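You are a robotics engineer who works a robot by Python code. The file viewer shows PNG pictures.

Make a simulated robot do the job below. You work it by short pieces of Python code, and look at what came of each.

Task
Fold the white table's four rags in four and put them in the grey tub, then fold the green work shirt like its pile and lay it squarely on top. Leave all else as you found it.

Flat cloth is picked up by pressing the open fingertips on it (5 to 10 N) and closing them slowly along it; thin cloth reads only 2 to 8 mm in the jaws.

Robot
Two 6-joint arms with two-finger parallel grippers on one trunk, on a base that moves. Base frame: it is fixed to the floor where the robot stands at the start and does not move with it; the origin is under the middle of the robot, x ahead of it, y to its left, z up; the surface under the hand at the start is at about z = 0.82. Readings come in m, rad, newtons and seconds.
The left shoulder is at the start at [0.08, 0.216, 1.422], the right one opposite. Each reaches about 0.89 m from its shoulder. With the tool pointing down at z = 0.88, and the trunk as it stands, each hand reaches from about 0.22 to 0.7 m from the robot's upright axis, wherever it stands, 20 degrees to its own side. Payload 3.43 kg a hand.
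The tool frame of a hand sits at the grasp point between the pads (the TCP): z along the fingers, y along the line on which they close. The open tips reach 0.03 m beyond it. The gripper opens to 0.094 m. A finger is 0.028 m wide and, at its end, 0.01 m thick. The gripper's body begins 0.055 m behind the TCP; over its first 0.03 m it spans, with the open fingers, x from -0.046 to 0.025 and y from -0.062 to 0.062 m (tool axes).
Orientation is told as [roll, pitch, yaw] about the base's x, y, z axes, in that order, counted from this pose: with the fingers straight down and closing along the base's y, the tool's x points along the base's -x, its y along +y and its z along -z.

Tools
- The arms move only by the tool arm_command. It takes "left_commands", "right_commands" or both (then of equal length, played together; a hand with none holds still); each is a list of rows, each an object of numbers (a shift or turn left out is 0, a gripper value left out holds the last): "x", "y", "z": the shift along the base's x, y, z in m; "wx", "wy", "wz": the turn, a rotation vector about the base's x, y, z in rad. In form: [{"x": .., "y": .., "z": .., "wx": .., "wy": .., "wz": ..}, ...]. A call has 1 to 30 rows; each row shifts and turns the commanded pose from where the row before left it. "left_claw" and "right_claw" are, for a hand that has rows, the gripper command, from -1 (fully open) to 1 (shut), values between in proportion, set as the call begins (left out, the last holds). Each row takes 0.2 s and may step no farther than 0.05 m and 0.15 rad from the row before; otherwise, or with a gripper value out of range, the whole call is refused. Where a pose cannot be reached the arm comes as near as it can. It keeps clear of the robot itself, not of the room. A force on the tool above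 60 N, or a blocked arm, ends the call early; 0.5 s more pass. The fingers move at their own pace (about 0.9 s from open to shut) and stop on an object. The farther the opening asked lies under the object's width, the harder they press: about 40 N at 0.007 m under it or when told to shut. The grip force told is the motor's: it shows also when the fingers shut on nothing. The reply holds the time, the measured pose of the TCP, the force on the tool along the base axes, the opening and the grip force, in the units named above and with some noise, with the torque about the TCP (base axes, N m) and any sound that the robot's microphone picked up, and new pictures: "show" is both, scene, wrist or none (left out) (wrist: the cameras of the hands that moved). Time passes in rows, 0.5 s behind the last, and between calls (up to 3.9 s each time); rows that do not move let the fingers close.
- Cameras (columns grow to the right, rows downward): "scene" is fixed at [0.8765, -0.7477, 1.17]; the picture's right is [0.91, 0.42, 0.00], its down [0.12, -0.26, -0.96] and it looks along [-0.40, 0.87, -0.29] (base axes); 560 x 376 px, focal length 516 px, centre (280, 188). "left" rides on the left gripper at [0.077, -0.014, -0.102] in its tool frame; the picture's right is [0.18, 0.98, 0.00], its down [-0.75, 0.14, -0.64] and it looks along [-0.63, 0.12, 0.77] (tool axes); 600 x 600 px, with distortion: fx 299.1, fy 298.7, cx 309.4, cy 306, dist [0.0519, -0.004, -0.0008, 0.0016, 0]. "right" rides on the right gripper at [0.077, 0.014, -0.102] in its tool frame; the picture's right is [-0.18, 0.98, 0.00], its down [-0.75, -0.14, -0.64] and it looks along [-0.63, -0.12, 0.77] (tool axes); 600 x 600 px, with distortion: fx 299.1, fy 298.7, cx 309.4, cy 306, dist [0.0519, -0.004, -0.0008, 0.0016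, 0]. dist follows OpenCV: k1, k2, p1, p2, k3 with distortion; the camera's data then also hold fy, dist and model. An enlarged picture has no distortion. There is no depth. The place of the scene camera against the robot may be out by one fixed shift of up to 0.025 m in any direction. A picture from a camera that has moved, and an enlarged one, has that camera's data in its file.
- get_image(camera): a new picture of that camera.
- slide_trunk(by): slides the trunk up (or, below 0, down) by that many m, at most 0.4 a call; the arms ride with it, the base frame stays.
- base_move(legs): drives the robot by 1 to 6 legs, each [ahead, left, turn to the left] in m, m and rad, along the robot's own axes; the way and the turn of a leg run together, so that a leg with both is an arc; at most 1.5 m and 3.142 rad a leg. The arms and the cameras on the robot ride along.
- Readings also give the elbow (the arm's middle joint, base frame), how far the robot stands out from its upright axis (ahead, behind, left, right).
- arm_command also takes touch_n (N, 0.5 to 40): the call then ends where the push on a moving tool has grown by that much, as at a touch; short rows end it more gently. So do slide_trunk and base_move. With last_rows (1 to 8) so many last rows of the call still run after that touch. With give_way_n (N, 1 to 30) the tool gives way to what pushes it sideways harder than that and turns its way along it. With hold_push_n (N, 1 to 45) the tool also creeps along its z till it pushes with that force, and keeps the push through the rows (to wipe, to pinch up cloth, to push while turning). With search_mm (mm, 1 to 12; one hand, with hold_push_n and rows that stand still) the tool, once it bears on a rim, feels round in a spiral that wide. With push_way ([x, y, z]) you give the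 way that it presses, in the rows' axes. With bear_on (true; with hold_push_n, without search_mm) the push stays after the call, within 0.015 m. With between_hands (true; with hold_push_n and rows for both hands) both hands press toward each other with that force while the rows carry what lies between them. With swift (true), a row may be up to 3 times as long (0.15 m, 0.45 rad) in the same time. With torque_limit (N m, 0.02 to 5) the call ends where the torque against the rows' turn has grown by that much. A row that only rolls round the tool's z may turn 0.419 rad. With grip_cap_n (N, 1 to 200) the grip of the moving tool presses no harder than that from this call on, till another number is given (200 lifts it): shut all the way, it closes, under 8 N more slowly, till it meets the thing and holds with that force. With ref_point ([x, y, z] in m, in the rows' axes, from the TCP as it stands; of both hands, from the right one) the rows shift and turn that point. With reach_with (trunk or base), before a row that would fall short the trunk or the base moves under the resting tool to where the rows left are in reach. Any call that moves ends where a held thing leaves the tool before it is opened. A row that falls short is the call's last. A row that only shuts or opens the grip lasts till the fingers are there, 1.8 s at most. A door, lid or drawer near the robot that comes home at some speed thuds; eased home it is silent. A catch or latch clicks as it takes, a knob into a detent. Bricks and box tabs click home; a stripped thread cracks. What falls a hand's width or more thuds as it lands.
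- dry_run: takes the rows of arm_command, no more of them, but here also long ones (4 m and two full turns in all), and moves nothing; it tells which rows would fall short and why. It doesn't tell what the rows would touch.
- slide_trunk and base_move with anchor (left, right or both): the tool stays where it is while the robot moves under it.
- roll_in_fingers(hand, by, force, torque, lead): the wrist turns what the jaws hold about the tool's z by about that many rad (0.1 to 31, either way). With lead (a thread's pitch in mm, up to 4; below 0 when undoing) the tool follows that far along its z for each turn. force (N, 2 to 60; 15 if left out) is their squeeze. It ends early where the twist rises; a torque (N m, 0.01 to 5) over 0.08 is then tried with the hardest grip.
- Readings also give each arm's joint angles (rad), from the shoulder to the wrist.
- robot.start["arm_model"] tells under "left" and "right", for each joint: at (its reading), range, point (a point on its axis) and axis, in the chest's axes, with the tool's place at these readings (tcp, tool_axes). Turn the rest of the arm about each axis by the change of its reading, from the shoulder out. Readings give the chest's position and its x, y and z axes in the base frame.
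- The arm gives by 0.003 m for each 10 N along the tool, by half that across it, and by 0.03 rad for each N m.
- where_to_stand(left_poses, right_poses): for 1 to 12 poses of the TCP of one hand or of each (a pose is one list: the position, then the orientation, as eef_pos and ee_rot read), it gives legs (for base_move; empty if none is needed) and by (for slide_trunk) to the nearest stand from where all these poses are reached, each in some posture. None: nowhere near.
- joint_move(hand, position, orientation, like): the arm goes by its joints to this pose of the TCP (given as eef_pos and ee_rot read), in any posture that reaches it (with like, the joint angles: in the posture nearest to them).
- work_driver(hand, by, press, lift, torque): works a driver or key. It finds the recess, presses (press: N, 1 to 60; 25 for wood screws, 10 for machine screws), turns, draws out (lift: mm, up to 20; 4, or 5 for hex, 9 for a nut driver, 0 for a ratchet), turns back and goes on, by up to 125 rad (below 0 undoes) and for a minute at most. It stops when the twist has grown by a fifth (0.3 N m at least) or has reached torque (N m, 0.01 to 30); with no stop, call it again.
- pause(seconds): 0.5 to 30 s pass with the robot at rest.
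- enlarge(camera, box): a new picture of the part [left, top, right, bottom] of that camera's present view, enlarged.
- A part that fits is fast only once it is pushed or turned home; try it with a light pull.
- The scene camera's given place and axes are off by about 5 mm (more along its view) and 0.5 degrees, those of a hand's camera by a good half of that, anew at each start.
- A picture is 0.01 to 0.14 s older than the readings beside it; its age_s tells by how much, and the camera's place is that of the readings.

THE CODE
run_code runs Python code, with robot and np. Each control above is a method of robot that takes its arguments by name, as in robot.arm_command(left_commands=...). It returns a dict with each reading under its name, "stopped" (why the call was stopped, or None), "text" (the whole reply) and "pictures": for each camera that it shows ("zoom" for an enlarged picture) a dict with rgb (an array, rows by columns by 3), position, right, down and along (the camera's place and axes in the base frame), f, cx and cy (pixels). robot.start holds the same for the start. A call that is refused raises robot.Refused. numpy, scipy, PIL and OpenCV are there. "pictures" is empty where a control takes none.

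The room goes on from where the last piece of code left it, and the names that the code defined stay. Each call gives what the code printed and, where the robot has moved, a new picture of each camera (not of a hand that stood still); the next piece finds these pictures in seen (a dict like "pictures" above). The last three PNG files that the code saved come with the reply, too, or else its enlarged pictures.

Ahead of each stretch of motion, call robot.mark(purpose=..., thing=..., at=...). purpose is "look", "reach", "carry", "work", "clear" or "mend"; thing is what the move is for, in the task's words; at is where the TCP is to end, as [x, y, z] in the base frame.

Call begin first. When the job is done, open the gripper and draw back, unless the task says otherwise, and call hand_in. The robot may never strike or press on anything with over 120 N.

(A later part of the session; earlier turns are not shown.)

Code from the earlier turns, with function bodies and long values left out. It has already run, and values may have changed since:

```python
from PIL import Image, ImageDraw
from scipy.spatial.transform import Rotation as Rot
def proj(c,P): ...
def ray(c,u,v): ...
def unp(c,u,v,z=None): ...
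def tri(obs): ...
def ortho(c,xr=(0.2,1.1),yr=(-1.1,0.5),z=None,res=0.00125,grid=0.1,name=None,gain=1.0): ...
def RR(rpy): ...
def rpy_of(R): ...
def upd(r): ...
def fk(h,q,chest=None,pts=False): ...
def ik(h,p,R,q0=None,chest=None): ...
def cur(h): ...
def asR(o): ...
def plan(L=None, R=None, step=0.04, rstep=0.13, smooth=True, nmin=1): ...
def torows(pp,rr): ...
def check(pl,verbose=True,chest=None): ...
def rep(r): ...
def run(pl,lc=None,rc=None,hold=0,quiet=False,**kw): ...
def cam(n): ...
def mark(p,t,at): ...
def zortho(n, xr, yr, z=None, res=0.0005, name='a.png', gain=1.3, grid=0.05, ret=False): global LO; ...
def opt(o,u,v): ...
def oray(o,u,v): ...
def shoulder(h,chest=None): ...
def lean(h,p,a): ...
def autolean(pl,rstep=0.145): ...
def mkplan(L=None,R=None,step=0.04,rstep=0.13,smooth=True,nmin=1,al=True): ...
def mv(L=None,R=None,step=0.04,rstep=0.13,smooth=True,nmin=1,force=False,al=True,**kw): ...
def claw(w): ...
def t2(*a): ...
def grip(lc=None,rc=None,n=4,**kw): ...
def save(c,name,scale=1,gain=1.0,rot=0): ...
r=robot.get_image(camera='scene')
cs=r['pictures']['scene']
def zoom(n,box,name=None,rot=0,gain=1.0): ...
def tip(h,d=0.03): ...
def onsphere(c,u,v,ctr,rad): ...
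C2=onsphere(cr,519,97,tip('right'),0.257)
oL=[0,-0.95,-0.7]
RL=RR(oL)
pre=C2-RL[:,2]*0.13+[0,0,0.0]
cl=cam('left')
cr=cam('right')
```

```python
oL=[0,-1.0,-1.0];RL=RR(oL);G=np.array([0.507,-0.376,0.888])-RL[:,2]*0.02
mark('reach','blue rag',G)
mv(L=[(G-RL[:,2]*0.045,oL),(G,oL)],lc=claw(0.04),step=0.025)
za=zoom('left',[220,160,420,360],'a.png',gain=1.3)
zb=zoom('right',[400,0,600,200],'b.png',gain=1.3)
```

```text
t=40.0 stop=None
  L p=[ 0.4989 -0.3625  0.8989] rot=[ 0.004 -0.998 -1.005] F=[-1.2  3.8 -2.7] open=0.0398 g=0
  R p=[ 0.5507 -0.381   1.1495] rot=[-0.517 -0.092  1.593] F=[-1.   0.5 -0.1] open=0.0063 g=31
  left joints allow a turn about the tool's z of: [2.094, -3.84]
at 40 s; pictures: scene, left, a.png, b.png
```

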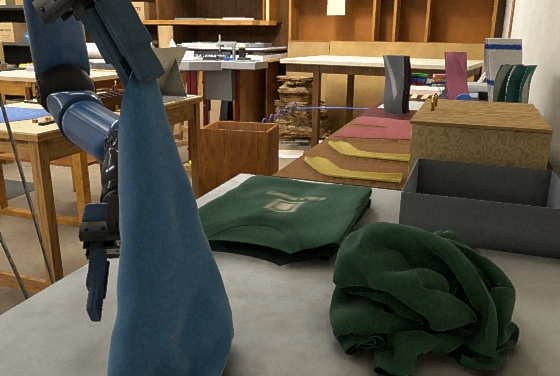

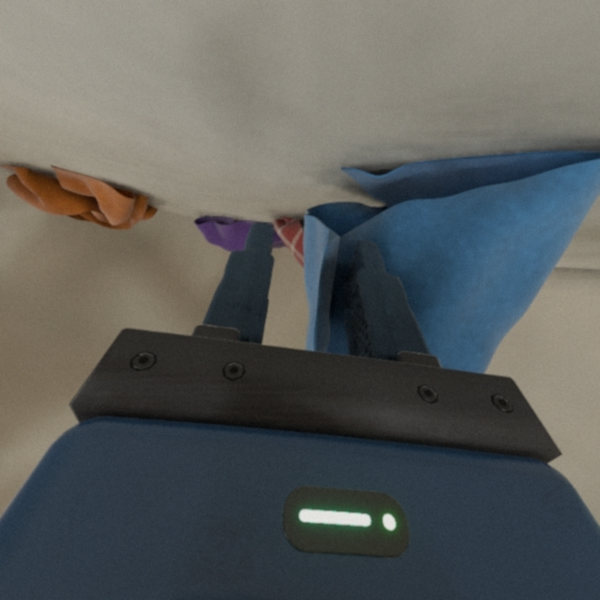

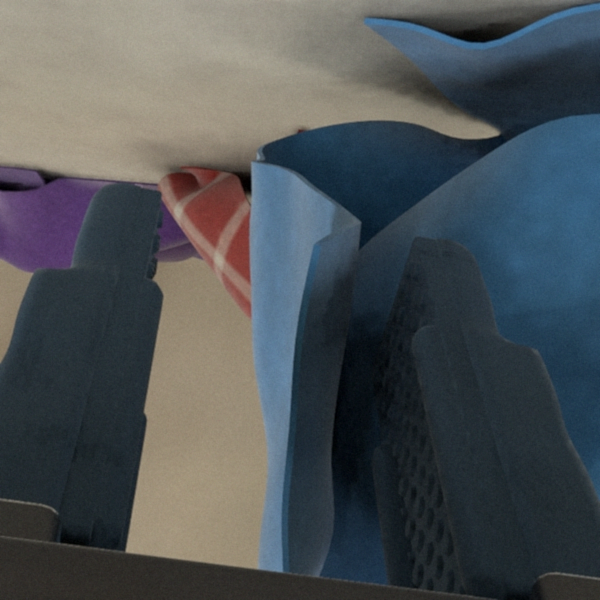

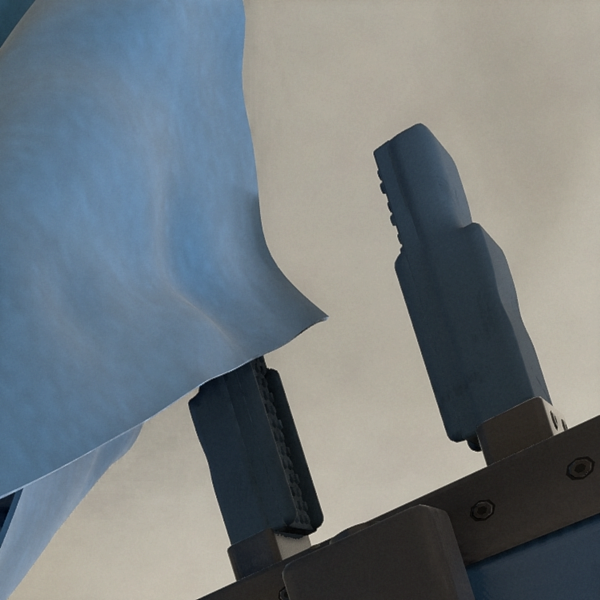

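```python
grip(lc=1)
za=zoom('left',[220,160,420,360],'a.png',gain=1.3)
print(np.linalg.norm(tip('left',0.02)-tip('right',0.02)))
def ori(yaw,lean_x=0.,lean_y=0.):
    # yaw about vertical, then fingers tipped toward +x by lean_x and toward +y by lean_y
    return Rot.from_rotvec([lean_y,-lean_x,0]).as_matrix()@RR([0,0,yaw])
def tp(p,R,d=0.02): return (np.array(p,float)-asR(R)[:,2]*d,R)
oR=ori(1.57,0.75,0.15);oLf=ori(-1.57,0.75,-0.15)
Lw=[tp([0.52,-0.27,0.97],ori(-1.3,0.65,-0.5)),tp([0.53,-0.19,1.13],oLf)]
Rw=[tp([0.55,-0.41,1.135],ori(1.57,0.65,0.1)),tp([0.53,-0.44,1.13],oR)]
pl=mkplan(Lw,Rw,step=0.03);check(pl)
def gaps(pl,d=0.02):
    a=[pp+rr.as_matrix()[:,:,2]*d for pp,rr in pl.values()];return np.linalg.norm(a[0]-a[1],axis=1).round(3)
print(gaps(pl))
```

```text
t=45.8 stop=None
  L p=[ 0.4986 -0.3614  0.8989] rot=[ 0.002 -0.998 -1.004] F=[-2.2  3.1 -2.9] open=0.0053 g=40
  R p=[ 0.5503 -0.3806  1.1498] rot=[-0.517 -0.092  1.593] F=[-1.3  0.5 -0.3] open=0.0063 g=32
  left joints allow a turn about the tool's z of: [2.094, -3.84]
0.25002023243046756
left rows 11 worst 0.0000 m 0.000 rad at 7 max joint step 0.12 q [-0.4   0.16  0.    2.3  -0.14 -1.7  -1.25]
right rows 11 worst 0.0000 m 0.000 rad at 2 max joint step 0.03 q [ 0.02  0.1   0.    2.38  0.15 -1.72 -1.5 ]
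[0.25  0.238 0.229 0.223 0.22  0.218 0.218 0.22  0.224 0.231 0.24  0.25 ]
at 46 s; pictures: scene, left, a.png
```

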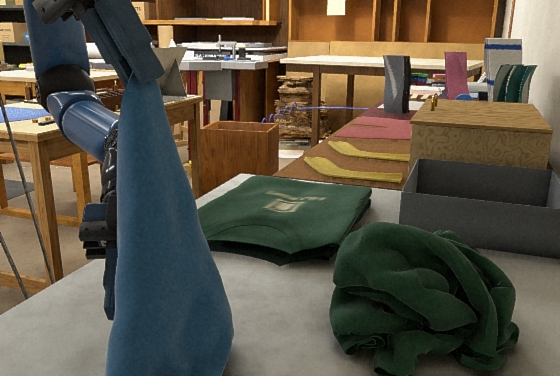

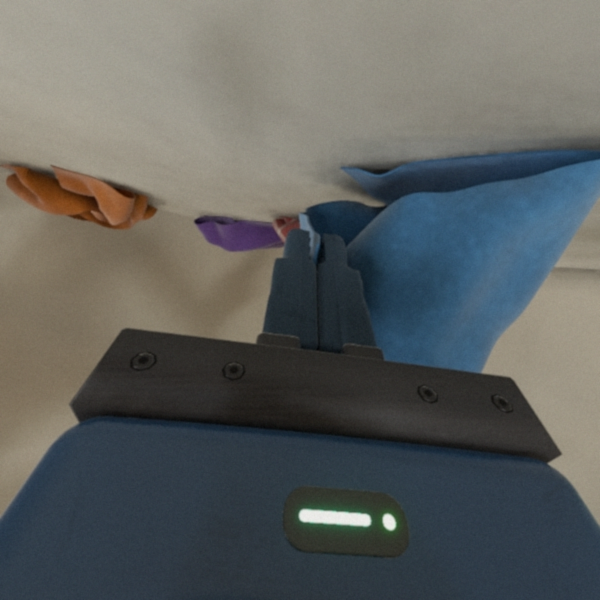

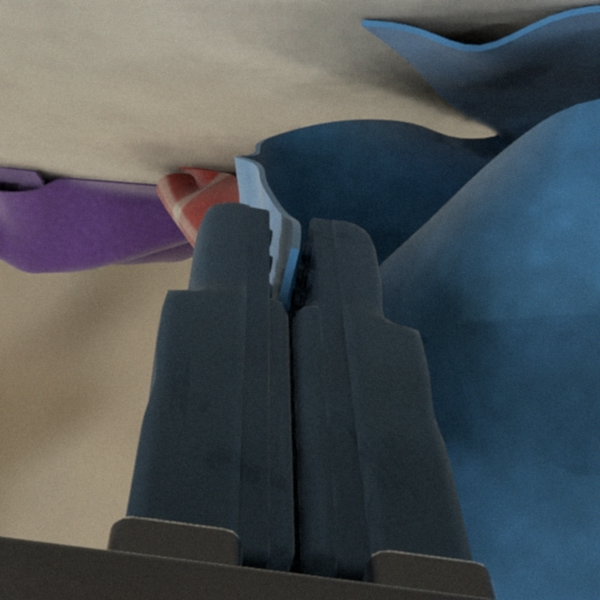

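```python
Lw=[tp([0.50,-0.29,0.94],ori(-1.2,0.6,-0.6)),tp([0.51,-0.21,1.04],ori(-1.45,0.65,-0.3)),tp([0.52,-0.19,1.13],ori(-1.57,0.75,-0.15))]
Rw=[tp([0.555,-0.40,1.135],ori(0.6,0.62,0.1)),tp([0.54,-0.425,1.135],ori(-0.5,0.7,0.1)),tp([0.52,-0.44,1.13],ori(-1.57,0.75,0.1))]
pl=mkplan(Lw,Rw,step=0.035,rstep=0.14);ok=check(pl);print(gaps(pl))
if ok:
    mark('work','blue rag',Lw[-1][0]);run(pl)
```

```text
left rows 23 worst 0.0000 m 0.000 rad at 13 max joint step 0.06 q [-0.41  0.14  0.    2.33 -0.15 -1.71 -1.24]
right rows 23 worst 0.0000 m 0.000 rad at 23 max joint step 0.13 q [-0.02  0.08  0.    2.41  0.08 -1.74  1.63]
[0.25  0.246 0.243 0.24  0.237 0.234 0.232 0.231 0.229 0.229 0.229 0.229
 0.231 0.233 0.235 0.237 0.237 0.239 0.24  0.242 0.244 0.246 0.248 0.25 ]
t=51.0 stop=None
  L p=[ 0.5061 -0.1873  1.1438] rot=[ 0.754 -0.14  -1.627] F=[ 1.3  2.6 -1.9] open=0.0055 g=40
  R p=[ 0.5056 -0.4414  1.1443] rot=[ 0.754  0.094 -1.534] F=[-0.9  0.3  0.3] open=0.0062 g=30
  left joints allow a turn about the tool's z of: [1.745, -4.189]
  right joints allow a turn about the tool's z of: [1.222, -4.538]
at 51 s; pictures: scene, right, left
```

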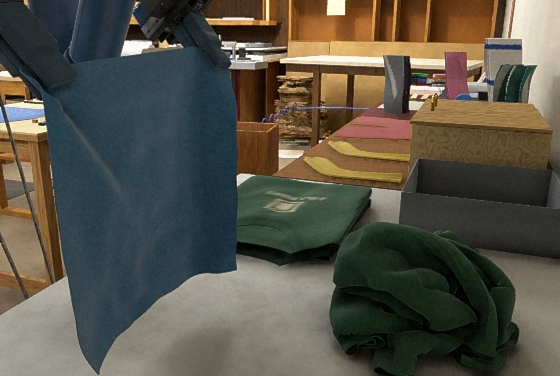

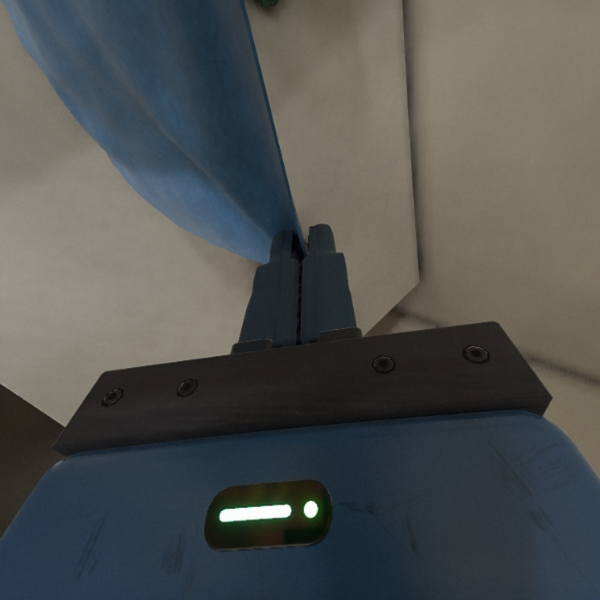

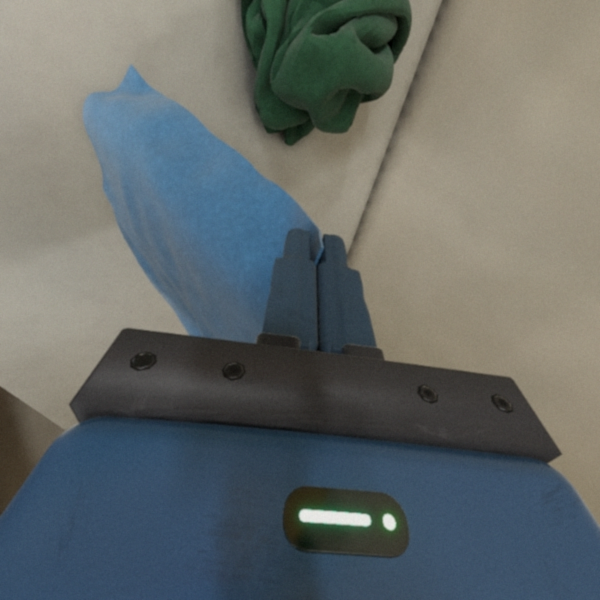

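```python
cs=cam('scene');cl=cam('left');cr=cam('right')
save(cs,'a.png',2,1.3);save(cl,'b.png',1.5,1.1)
def onx(c,u,v,x):
    d=ray(c,u,v);return c['position']+d*(x-c['position'][0])/d[0]
for uv in [(236,270),(98,374),(230,62),(48,95),(78,62),(195,46)]: print(uv,onx(cs,*uv,0.52).round(3))
```

```text
(236, 270) [ 0.52  -0.135  0.826]
(98, 374) [ 0.52  -0.419  0.835]
(230, 62) [ 0.52  -0.136  1.13 ]
(48, 95) [ 0.52  -0.436  1.119]
(78, 62) [ 0.52  -0.4    1.144]
(195, 46) [ 0.52  -0.217  1.153]
at 55 s; pictures: a.png, b.png
```

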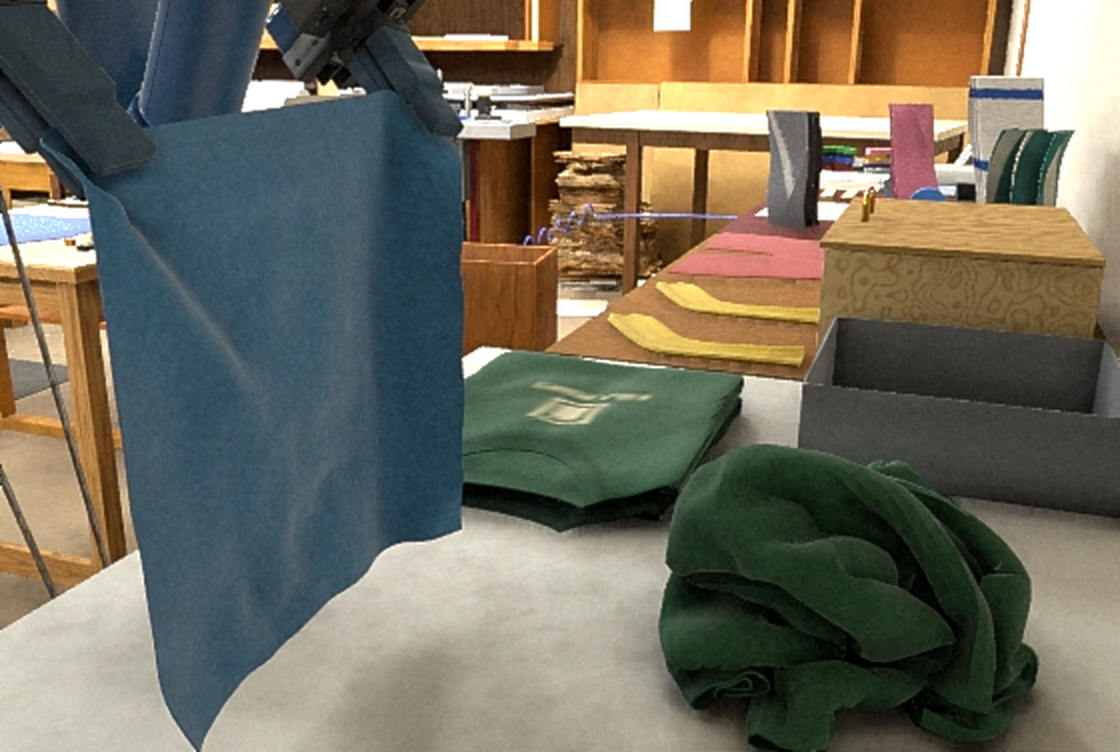

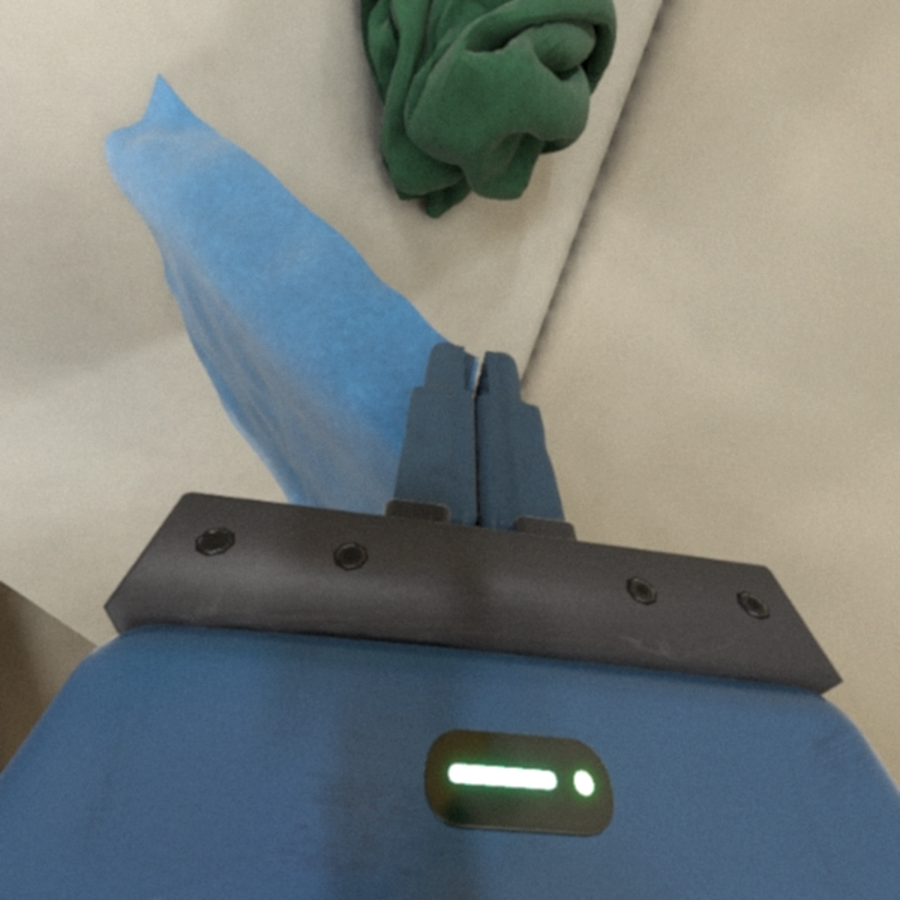

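```python
def two(path,yl,yr,lyl=0.,lyr=0.,yawl=-1.57,yawr=-1.57):
    Lw=[tp([x,yl,z],ori(yawl,a,lyl)) for x,z,a in path];Rw=[tp([x,yr,z],ori(yawr,a,lyr)) for x,z,a in path]
    return Lw,Rw
Lw,Rw=two([(0.575,1.14,0.6),(0.555,1.105,0.55),(0.48,1.03,0.4),(0.395,0.955,0.25)],-0.185,-0.442,lyl=0.2,lyr=0.05)
pl=mkplan(Lw,Rw,step=0.025);ok=check(pl);print(gaps(pl))
if ok:
    mark('work','blue rag',Lw[-1][0]);run(pl)
    OL=zortho('left',(0.33,0.66),(-0.52,-0.12),name='a.png',gain=1.1)
    OR=zortho('right',(0.33,0.66),(-0.60,-0.30),name='b.png')
    OS=zortho('scene',(0.33,0.66),(-0.52,-0.12),name='c.png')
```

```text
left rows 14 worst 0.0000 m 0.000 rad at 7 max joint step 0.13 q [-0.64 -0.03  0.    2.07 -0.33 -1.94 -1.06]
right rows 14 worst 0.0000 m 0.000 rad at 9 max joint step 0.12 q [-0.05 -0.21  0.    2.26  0.04 -1.79  1.63]
[0.249 0.252 0.254 0.257 0.257 0.257 0.257 0.257 0.257 0.257 0.257 0.257
 0.257 0.257 0.257]
t=58.4 stop=None
  L p=[ 0.3904 -0.1885  0.9742] rot=[ 0.251  0.201 -1.541] F=[-1.2 -1.1  1.7] open=0.0055 g=40
  R p=[ 0.3901 -0.4428  0.9756] rot=[ 0.248  0.051 -1.557] F=[0.9 1.4 1.2] open=0.0060 g=31
  left joints allow a turn about the tool's z of: [1.92, -4.014]
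  right joints allow a turn about the tool's z of: [1.222, -4.538]
at 61 s; pictures: scene, right, left, a.png, b.png, c.png
```

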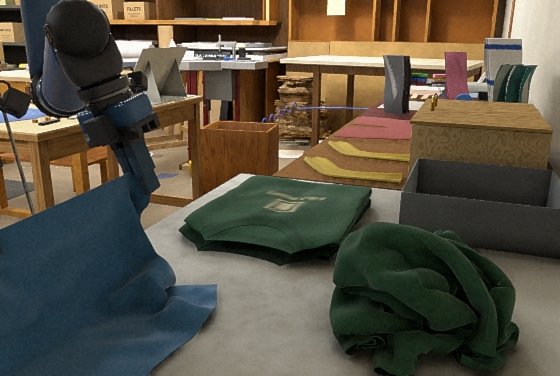

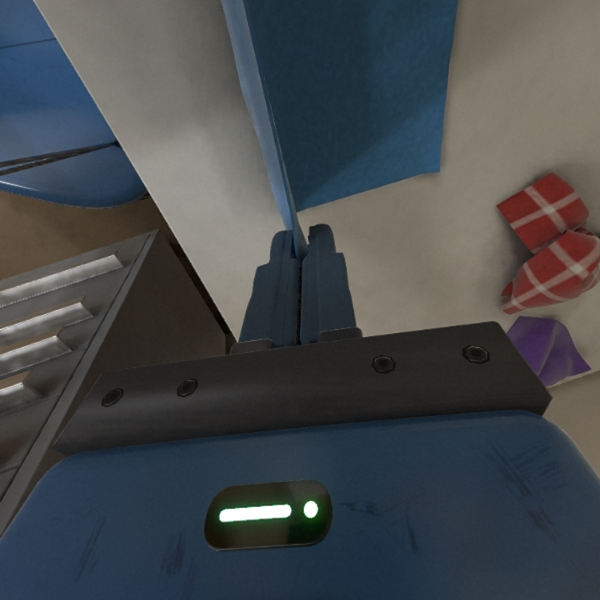

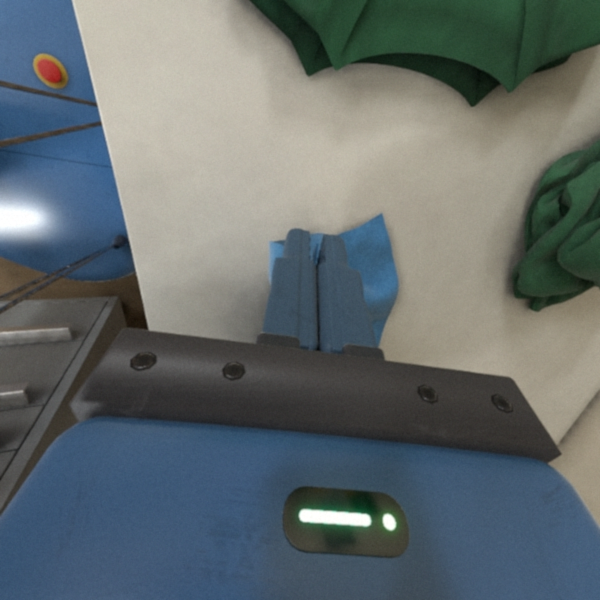

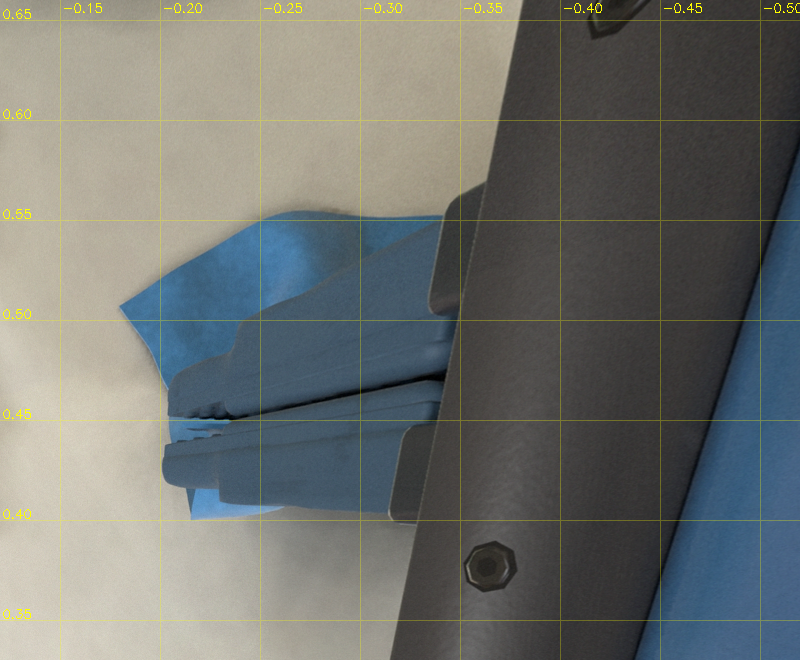

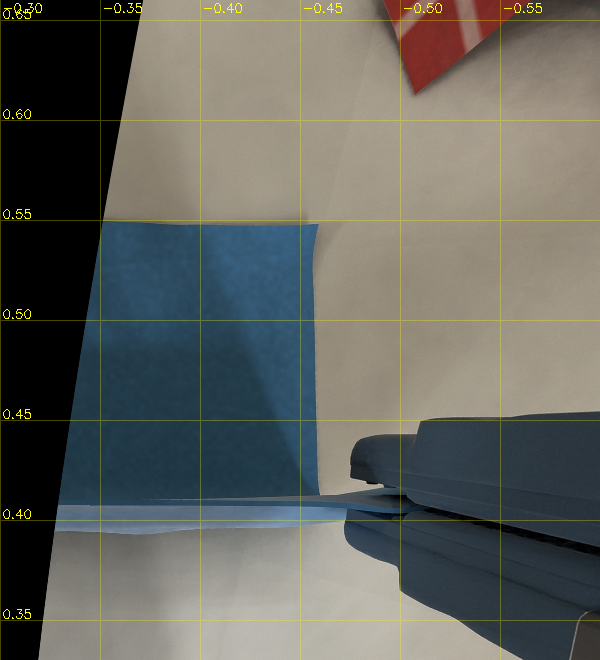

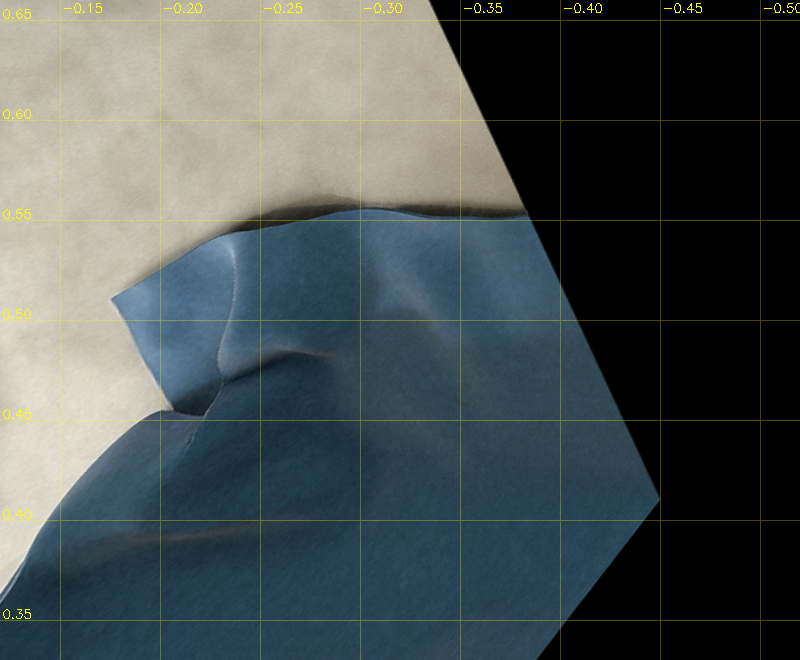

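```python
Lw,Rw=two([(0.28,0.945,0.15)],-0.183,-0.444,lyl=0.2,lyr=0.05)
pl=mkplan(Lw,Rw,step=0.025);ok=check(pl);print(gaps(pl))
print(robot.dry_run(left_commands=torows(*pl['left']),right_commands=torows(*pl['right']))['text'])
if ok:
    mark('work','blue rag',Lw[-1][0]);run(pl)
    OL=zortho('left',(0.28,0.6),(-0.52,-0.12),name='a.png',gain=1.1)
    OR=zortho('right',(0.28,0.6),(-0.60,-0.30),name='b.png')
    OS=zortho('scene',(0.28,0.6),(-0.52,-0.12),name='c.png')
```

```text
left rows 5 worst 0.0000 m 0.000 rad at 1 max joint step 0.07 q [-0.87 -0.28  0.    2.28 -0.28 -1.97 -0.8 ]
right rows 5 worst 0.0000 m 0.000 rad at 5 max joint step 0.06 q [-0.06 -0.51  0.    2.45  0.04 -1.79  1.65]
[0.257 0.258 0.259 0.259 0.26  0.26 ]
every row is in reach
t=66.1 stop=None
  L p=[ 0.2765 -0.1873  0.9647] rot=[ 0.217  0.152 -1.548] F=[-0.2  1.4  0.1] open=0.0055 g=41
  R p=[ 0.2771 -0.445   0.9646] rot=[ 0.154  0.045 -1.569] F=[0.2 0.7 1.5] open=0.0060 g=30
  left joints allow a turn about the tool's z of: [2.094, -3.665]
  right joints allow a turn about the tool's z of: [1.222, -4.538]
at 68 s; pictures: scene, right, left, a.png, b.png, c.png
```

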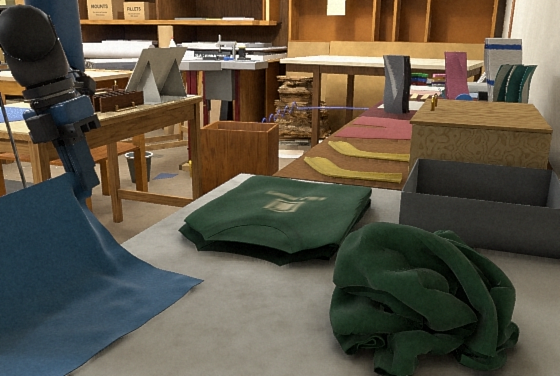

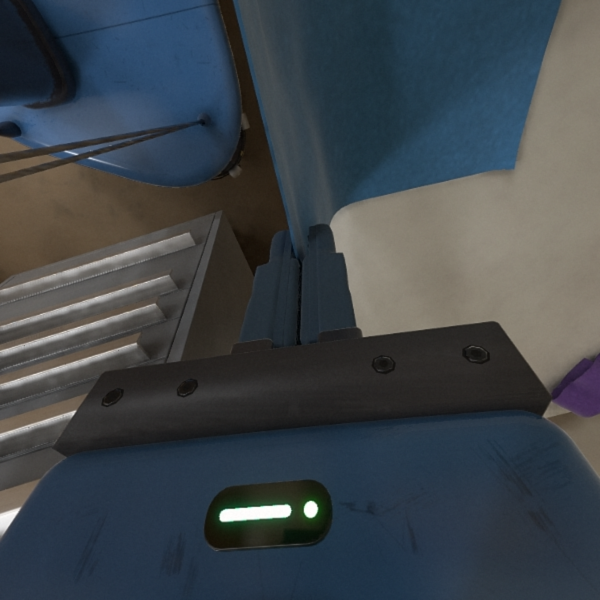

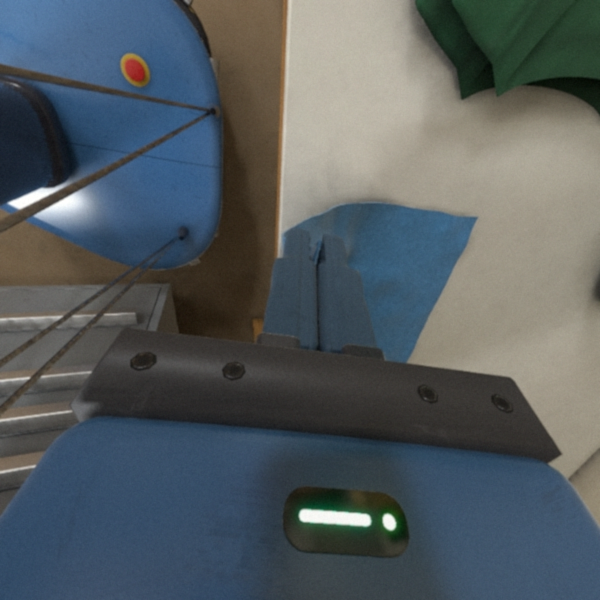

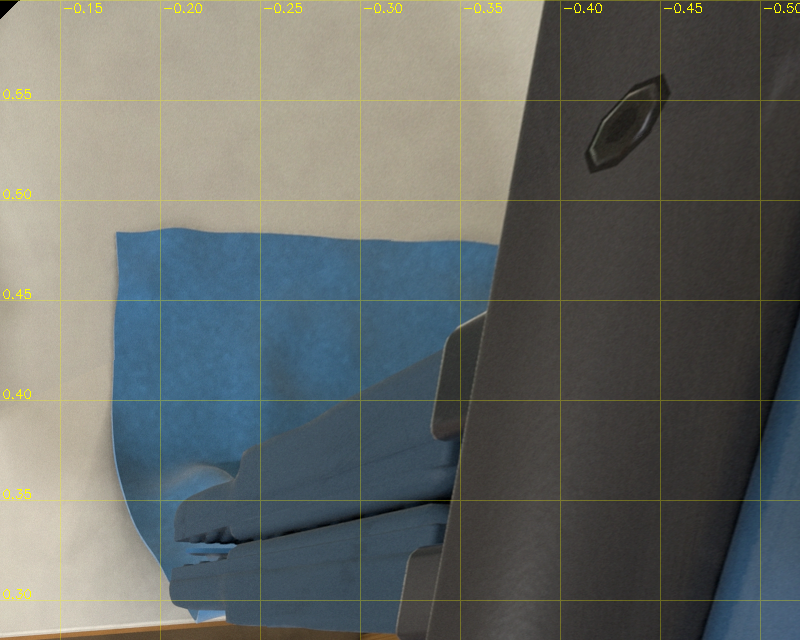

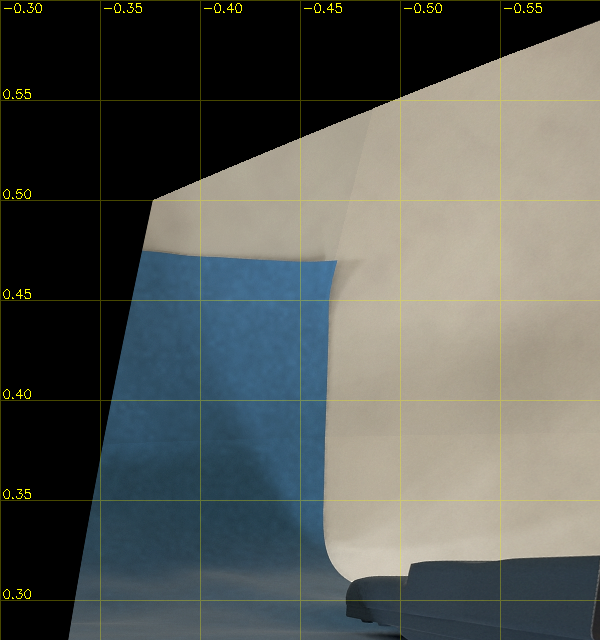

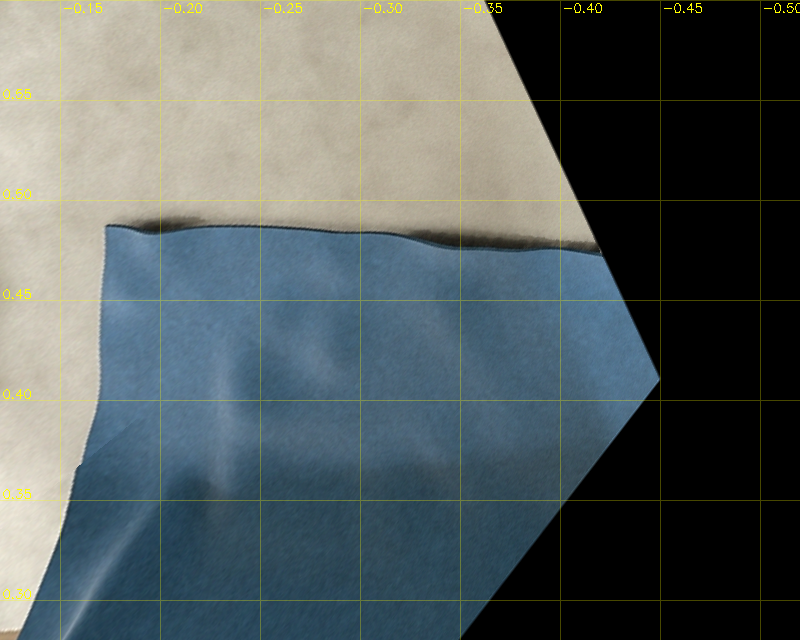

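```python
def foldpath(x0,xe,y0,ye,yaw,ly):
    return [tp([x0+0.35*(xe-x0),y0+0.35*(ye-y0),0.94],ori(yaw,0.1,ly)),tp([x0+0.75*(xe-x0),y0+0.75*(ye-y0),0.90],ori(yaw,-0.1,ly)),tp([xe,ye,0.847],ori(yaw,-0.3,ly))]
Lw=foldpath(0.28,0.466,-0.183,-0.191,-1.62,0.2);Rw=foldpath(0.28,0.453,-0.444,-0.453,-1.62,0.05)
pl=mkplan(Lw,Rw,step=0.025);ok=check(pl);print(gaps(pl))
if ok:
    mark('work','blue rag',Lw[-1][0]);run(pl)
    zoom('left',[200,130,440,370],'a.png',gain=1.2);zoom('right',[190,130,430,370],'b.png',gain=1.4);zoom('scene',[0,220,232,376],'c.png',gain=1.4)
```

```text
left rows 10 worst 0.0000 m 0.000 rad at 2 max joint step 0.20 q [-0.42  0.41  0.    1.13 -0.06 -1.89 -1.21]
right rows 10 worst 0.0000 m 0.000 rad at 1 max joint step 0.17 q [-0.    0.23  0.    1.4   0.05 -1.94  1.64]
[0.26  0.26  0.261 0.261 0.261 0.261 0.261 0.262 0.262 0.262 0.262]
t=70.7 stop=None
  L p=[ 0.4719 -0.1952  0.8661] rot=[-0.312  0.18  -1.648] F=[-2.5  1.7  0.2] open=0.0053 g=40
  R p=[ 0.4585 -0.4543  0.8655] rot=[-0.302  0.033 -1.628] F=[0.8 0.5 0.9] open=0.0060 g=30
  left joints allow a turn about the tool's z of: [1.745, -4.189]
  right joints allow a turn about the tool's z of: [1.222, -4.538]
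at 71 s; pictures: scene, right, left, a.png, b.png, c.png
```

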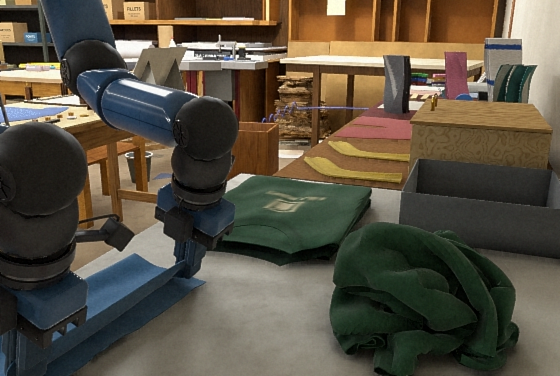

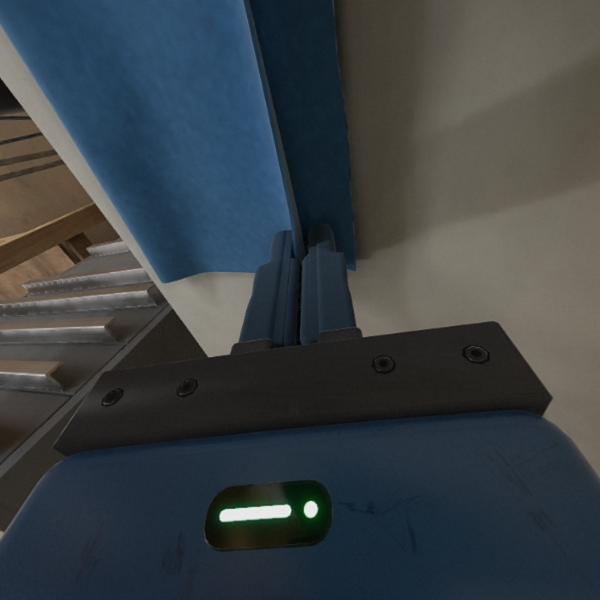

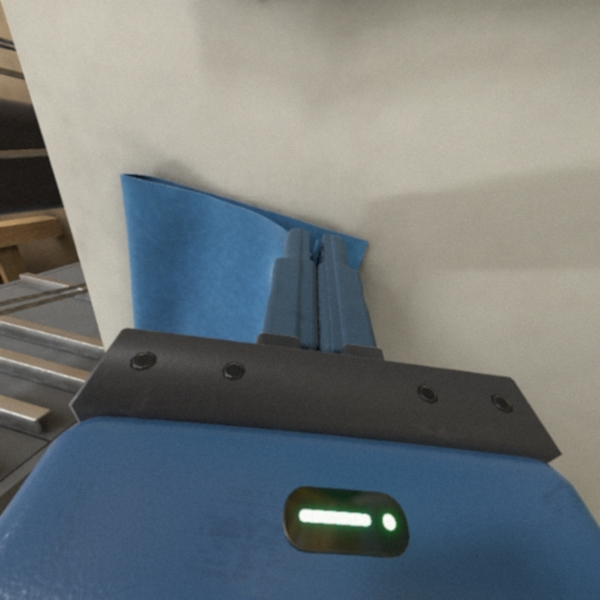

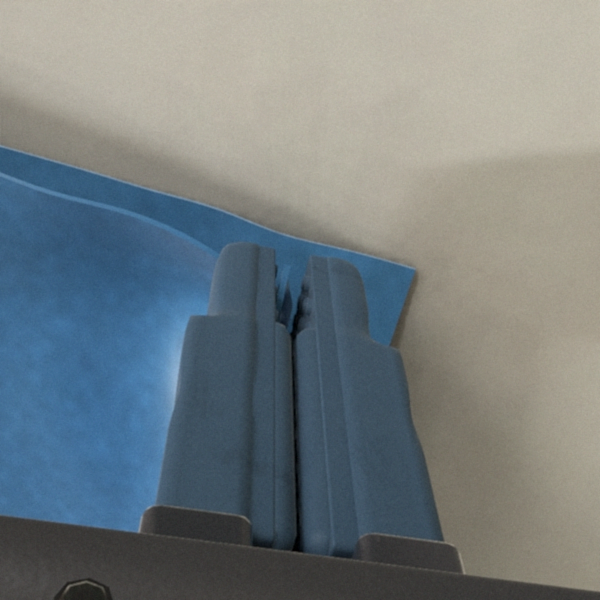

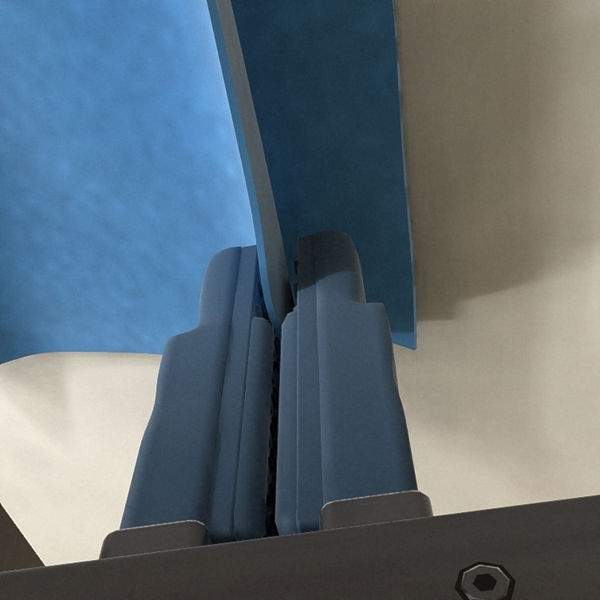

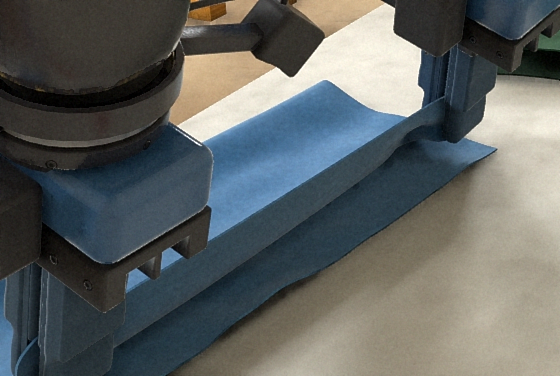

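```python
mark('clear','blue rag',[0.47,-0.2,0.92])
grip(lc=claw(0.035),rc=claw(0.035),n=2)
pL,RL=cur('left');pR,RRr=cur('right')
mv(L=[(pL-RL[:,2]*0.04,None),([0.45,-0.22,0.95],[0,0,-1.2]),([0.405,-0.30,0.955],[0,0,-0.05])],
   R=[(pR-RRr[:,2]*0.04,None),([0.49,-0.52,0.96],[0,0,-1.2]),([0.54,-0.60,0.98],[0,0,-0.05])],rstep=0.14)
OL=zortho('left',(0.28,0.56),(-0.52,-0.12),name='a.png',gain=1.1)
OS=zortho('scene',(0.28,0.56),(-0.52,-0.12),name='c.png')
```

```text
t=72.3 stop=None
  L p=[ 0.4724 -0.1947  0.8654] rot=[-0.312  0.18  -1.648] F=[ 0.7 -0.2  1.4] open=0.0353 g=0
  R p=[ 0.4588 -0.4542  0.8651] rot=[-0.302  0.033 -1.628] F=[ 0.8 -1.1  1.1] open=0.0350 g=0
  left joints allow a turn about the tool's z of: [1.745, -4.189]
  right joints allow a turn about the tool's z of: [1.222, -4.538]
Traceback (most recent call last):
  File "code26", line 5, in <module>
    mv(L=[(pL-RL[:,2]*0.04,None),([0.45,-0.22,0.95],[0,0,-1.2]),([0.405,-0.30,0.955],[0,0,-0.05])],
    ~~^^^^^^^^^^^^^^^^^^^^^^^^^^^^^^^^^^^^^^^^^^^^^^^^^^^^^^^^^^^^^^^^^^^^^^^^^^^^^^^^^^^^^^^^^^^^^
  File "code10", line 35, in mv
    return run(pl,**kw)
  File "code4", line 57, in run
    r=upd(robot.arm_command(**a,**kw))
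          ~~~~~~~~~~~~~~~~~^^^^^^^^^^
Refused: row 2 steps farther than a row can; nothing moved
at 72 s; pictures: scene, right, left
```

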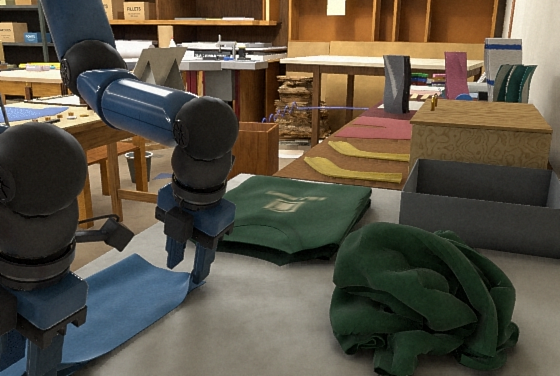

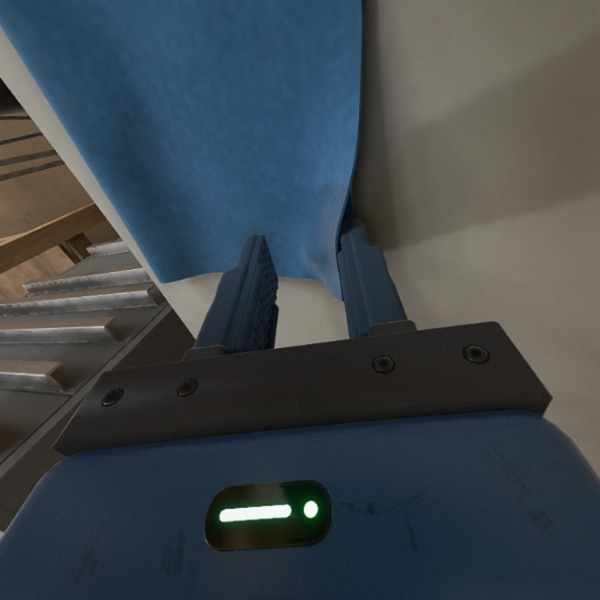

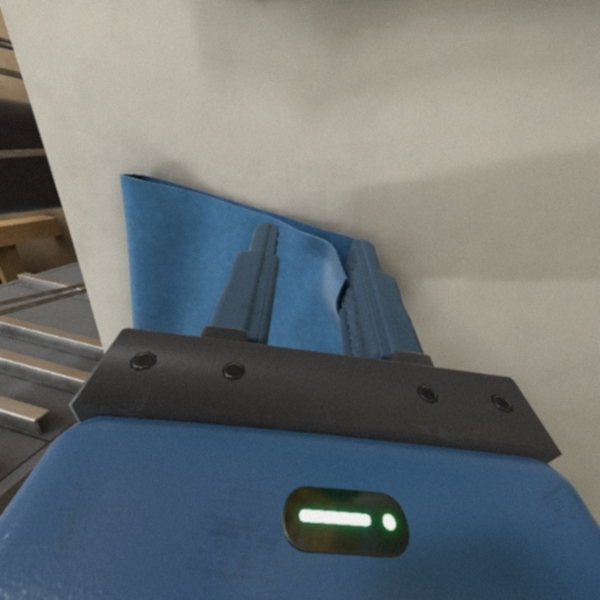

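```python
def mkplan(L=None,R=None,step=0.04,rstep=0.13,smooth=True,nmin=1,al=True,swift=False):
    while True:
        pl=plan(L,R,step,rstep,smooth,nmin)
        if al: pl=autolean(pl)
        m=max((rr[1:]*rr[:-1].inv()).magnitude().max() for pp,rr in pl.values())
        if m<(0.44 if swift else 0.149): return pl
        nmin=len(next(iter(pl.values()))[0])-1+2
        if nmin>80: raise Exception('no plan')
mv(L=[(pL+[0.025,0,0.025],None),([0.47,-0.22,0.95],[0,0,-1.2]),([0.405,-0.30,0.955],[0,0,-0.05])],
   R=[(pR+[0.025,0,0.025],None),([0.50,-0.52,0.96],[0,0,-1.2]),([0.54,-0.60,0.98],[0,0,-0.05])],rstep=0.14)
OL=zortho('left',(0.28,0.56),(-0.52,-0.12),name='a.png',gain=1.1)
OS=zortho('scene',(0.28,0.56),(-0.52,-0.12),name='c.png')
```

```text
t=76.1 stop=None
  L p=[ 0.4049 -0.2998  0.9548] rot=[-0.002  0.002 -0.049] F=[-0.6  0.3 -0.2] open=0.0353 g=0
  R p=[ 0.5399 -0.6001  0.98  ] rot=[-0.002  0.005 -0.049] F=[-0.5 -0.1  0.9] open=0.0350 g=0
  left joints allow a turn about the tool's z of: [3.491, -2.269]
  right joints allow a turn about the tool's z of: [3.142, -2.618]
at 76 s; pictures: scene, right, left, a.png, c.png
```

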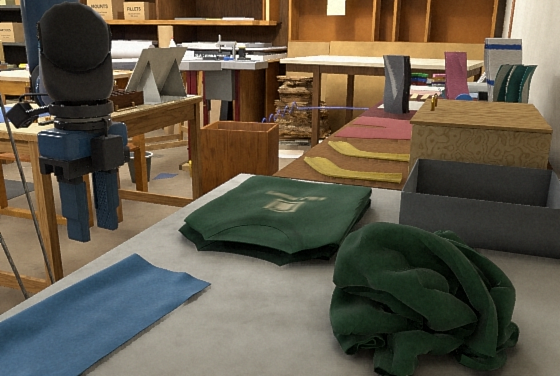

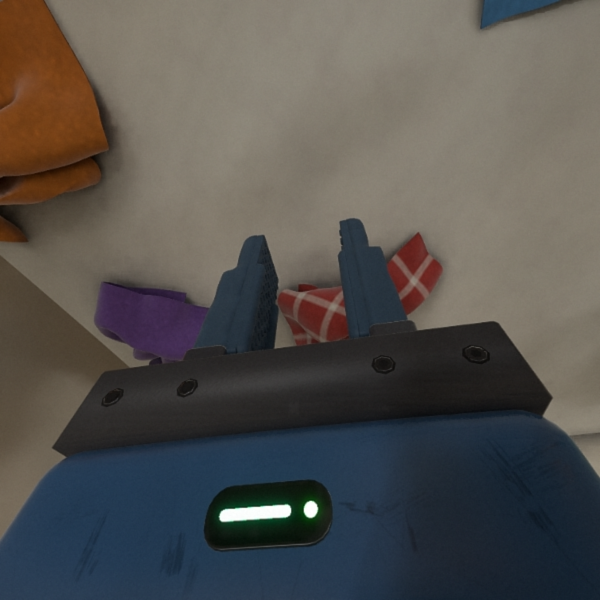

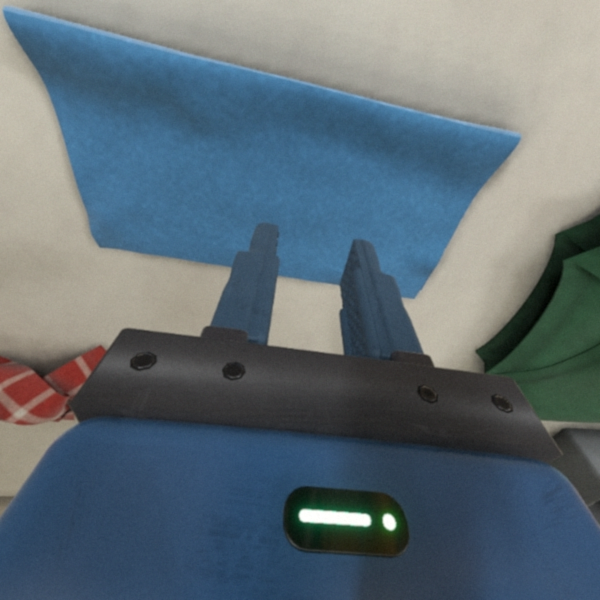

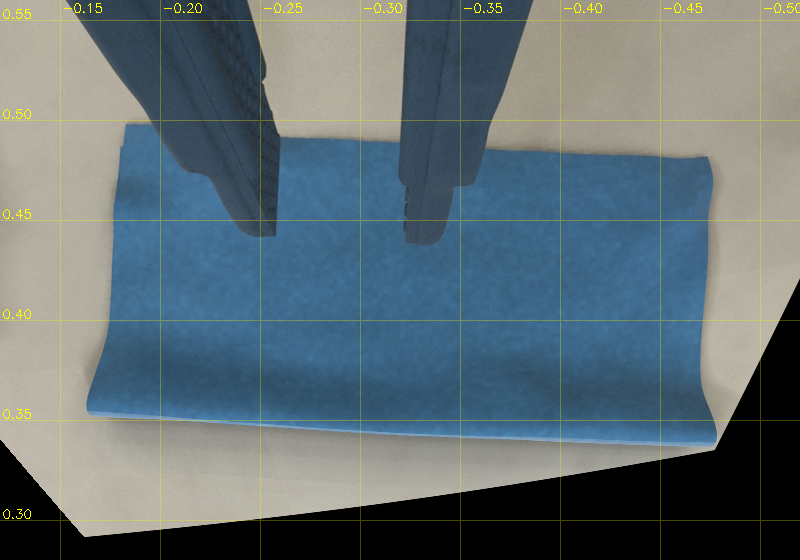

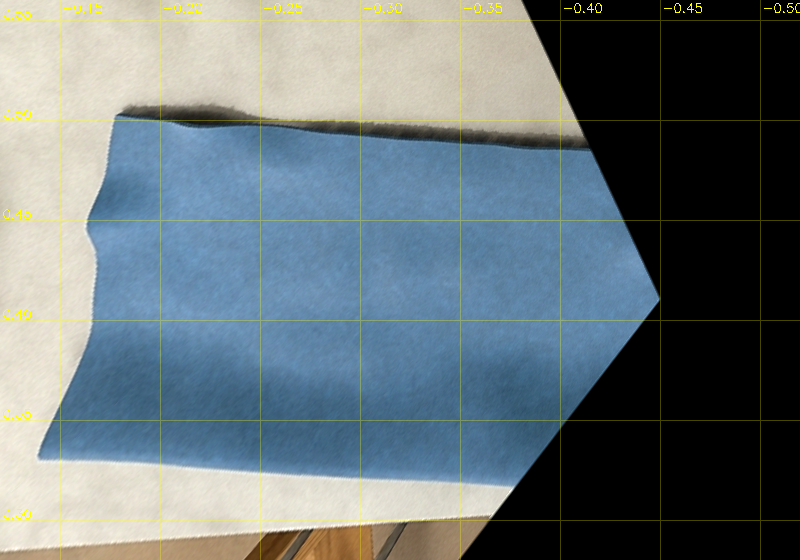

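```python
def press_pinch(h,F=7,n0=2,n=6,down=0.02):
    k=h+'_commands';Rm=cur(h)[1]
    d=np.array([0,0,-1.0])
    r=upd(robot.arm_command(**{k:[dict(x=0,y=0,z=-0.005)]*int(down/0.005)},touch_n=5));rep(r)
    r=upd(robot.arm_command(**{k:[{'x':0.}]*n,h+'_claw':1},hold_push_n=F));rep(r)
    return r
mark('reach','blue rag',[0.418,-0.324,0.852])
mv(L=[([0.418,-0.324,0.865],[0,0,-0.055])],lc=claw(0.05),step=0.03)
press_pinch('left',down=0.025)
zoom('left',[170,100,470,400],'a.png',gain=1.2)
```

```text
t=77.4 stop=None
  L p=[ 0.4179 -0.3244  0.8647] rot=[ 0.005 -0.004 -0.058] F=[-0.7  2.3  1.3] open=0.0503 g=0
  R p=[ 0.5402 -0.6003  0.9799] rot=[-0.002  0.004 -0.051] F=[-0.3 -0.2  0.8] open=0.0350 g=0
  left joints allow a turn about the tool's z of: [3.665, -2.269]
t=78.8 stop=stopped in row 5 (left hand): the force on the tool changed by as much as was asked; the commanded pose now lies on the row's line, as far along as the tool got
  L p=[ 0.4185 -0.3247  0.8525] rot=[ 0.004 -0.004 -0.058] F=[-0.9  1.3  2.9] open=0.0503 g=0
  R p=[ 0.5405 -0.6004  0.9796] rot=[-0.002  0.005 -0.051] F=[-0.5 -0.7  1.6] open=0.0350 g=0
  left joints allow a turn about the tool's z of: [3.665, -2.269]
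  stopped in row 5 (left hand): the force on the tool changed by as much as was asked; the commanded pose now lies on the row's line, as far along as the tool got
t=85.0 stop=None
  L p=[ 0.418  -0.3249  0.8521] rot=[-0.002 -0.009 -0.058] F=[1.2 0.8 8.6] open=0.0025 g=7
  R p=[ 0.5395 -0.6001  0.9805] rot=[-0.002  0.004 -0.051] F=[-0.3 -0.7  1.3] open=0.0350 g=0
  left joints allow a turn about the tool's z of: [3.665, -2.269]
at 85 s; pictures: scene, left, a.png
```

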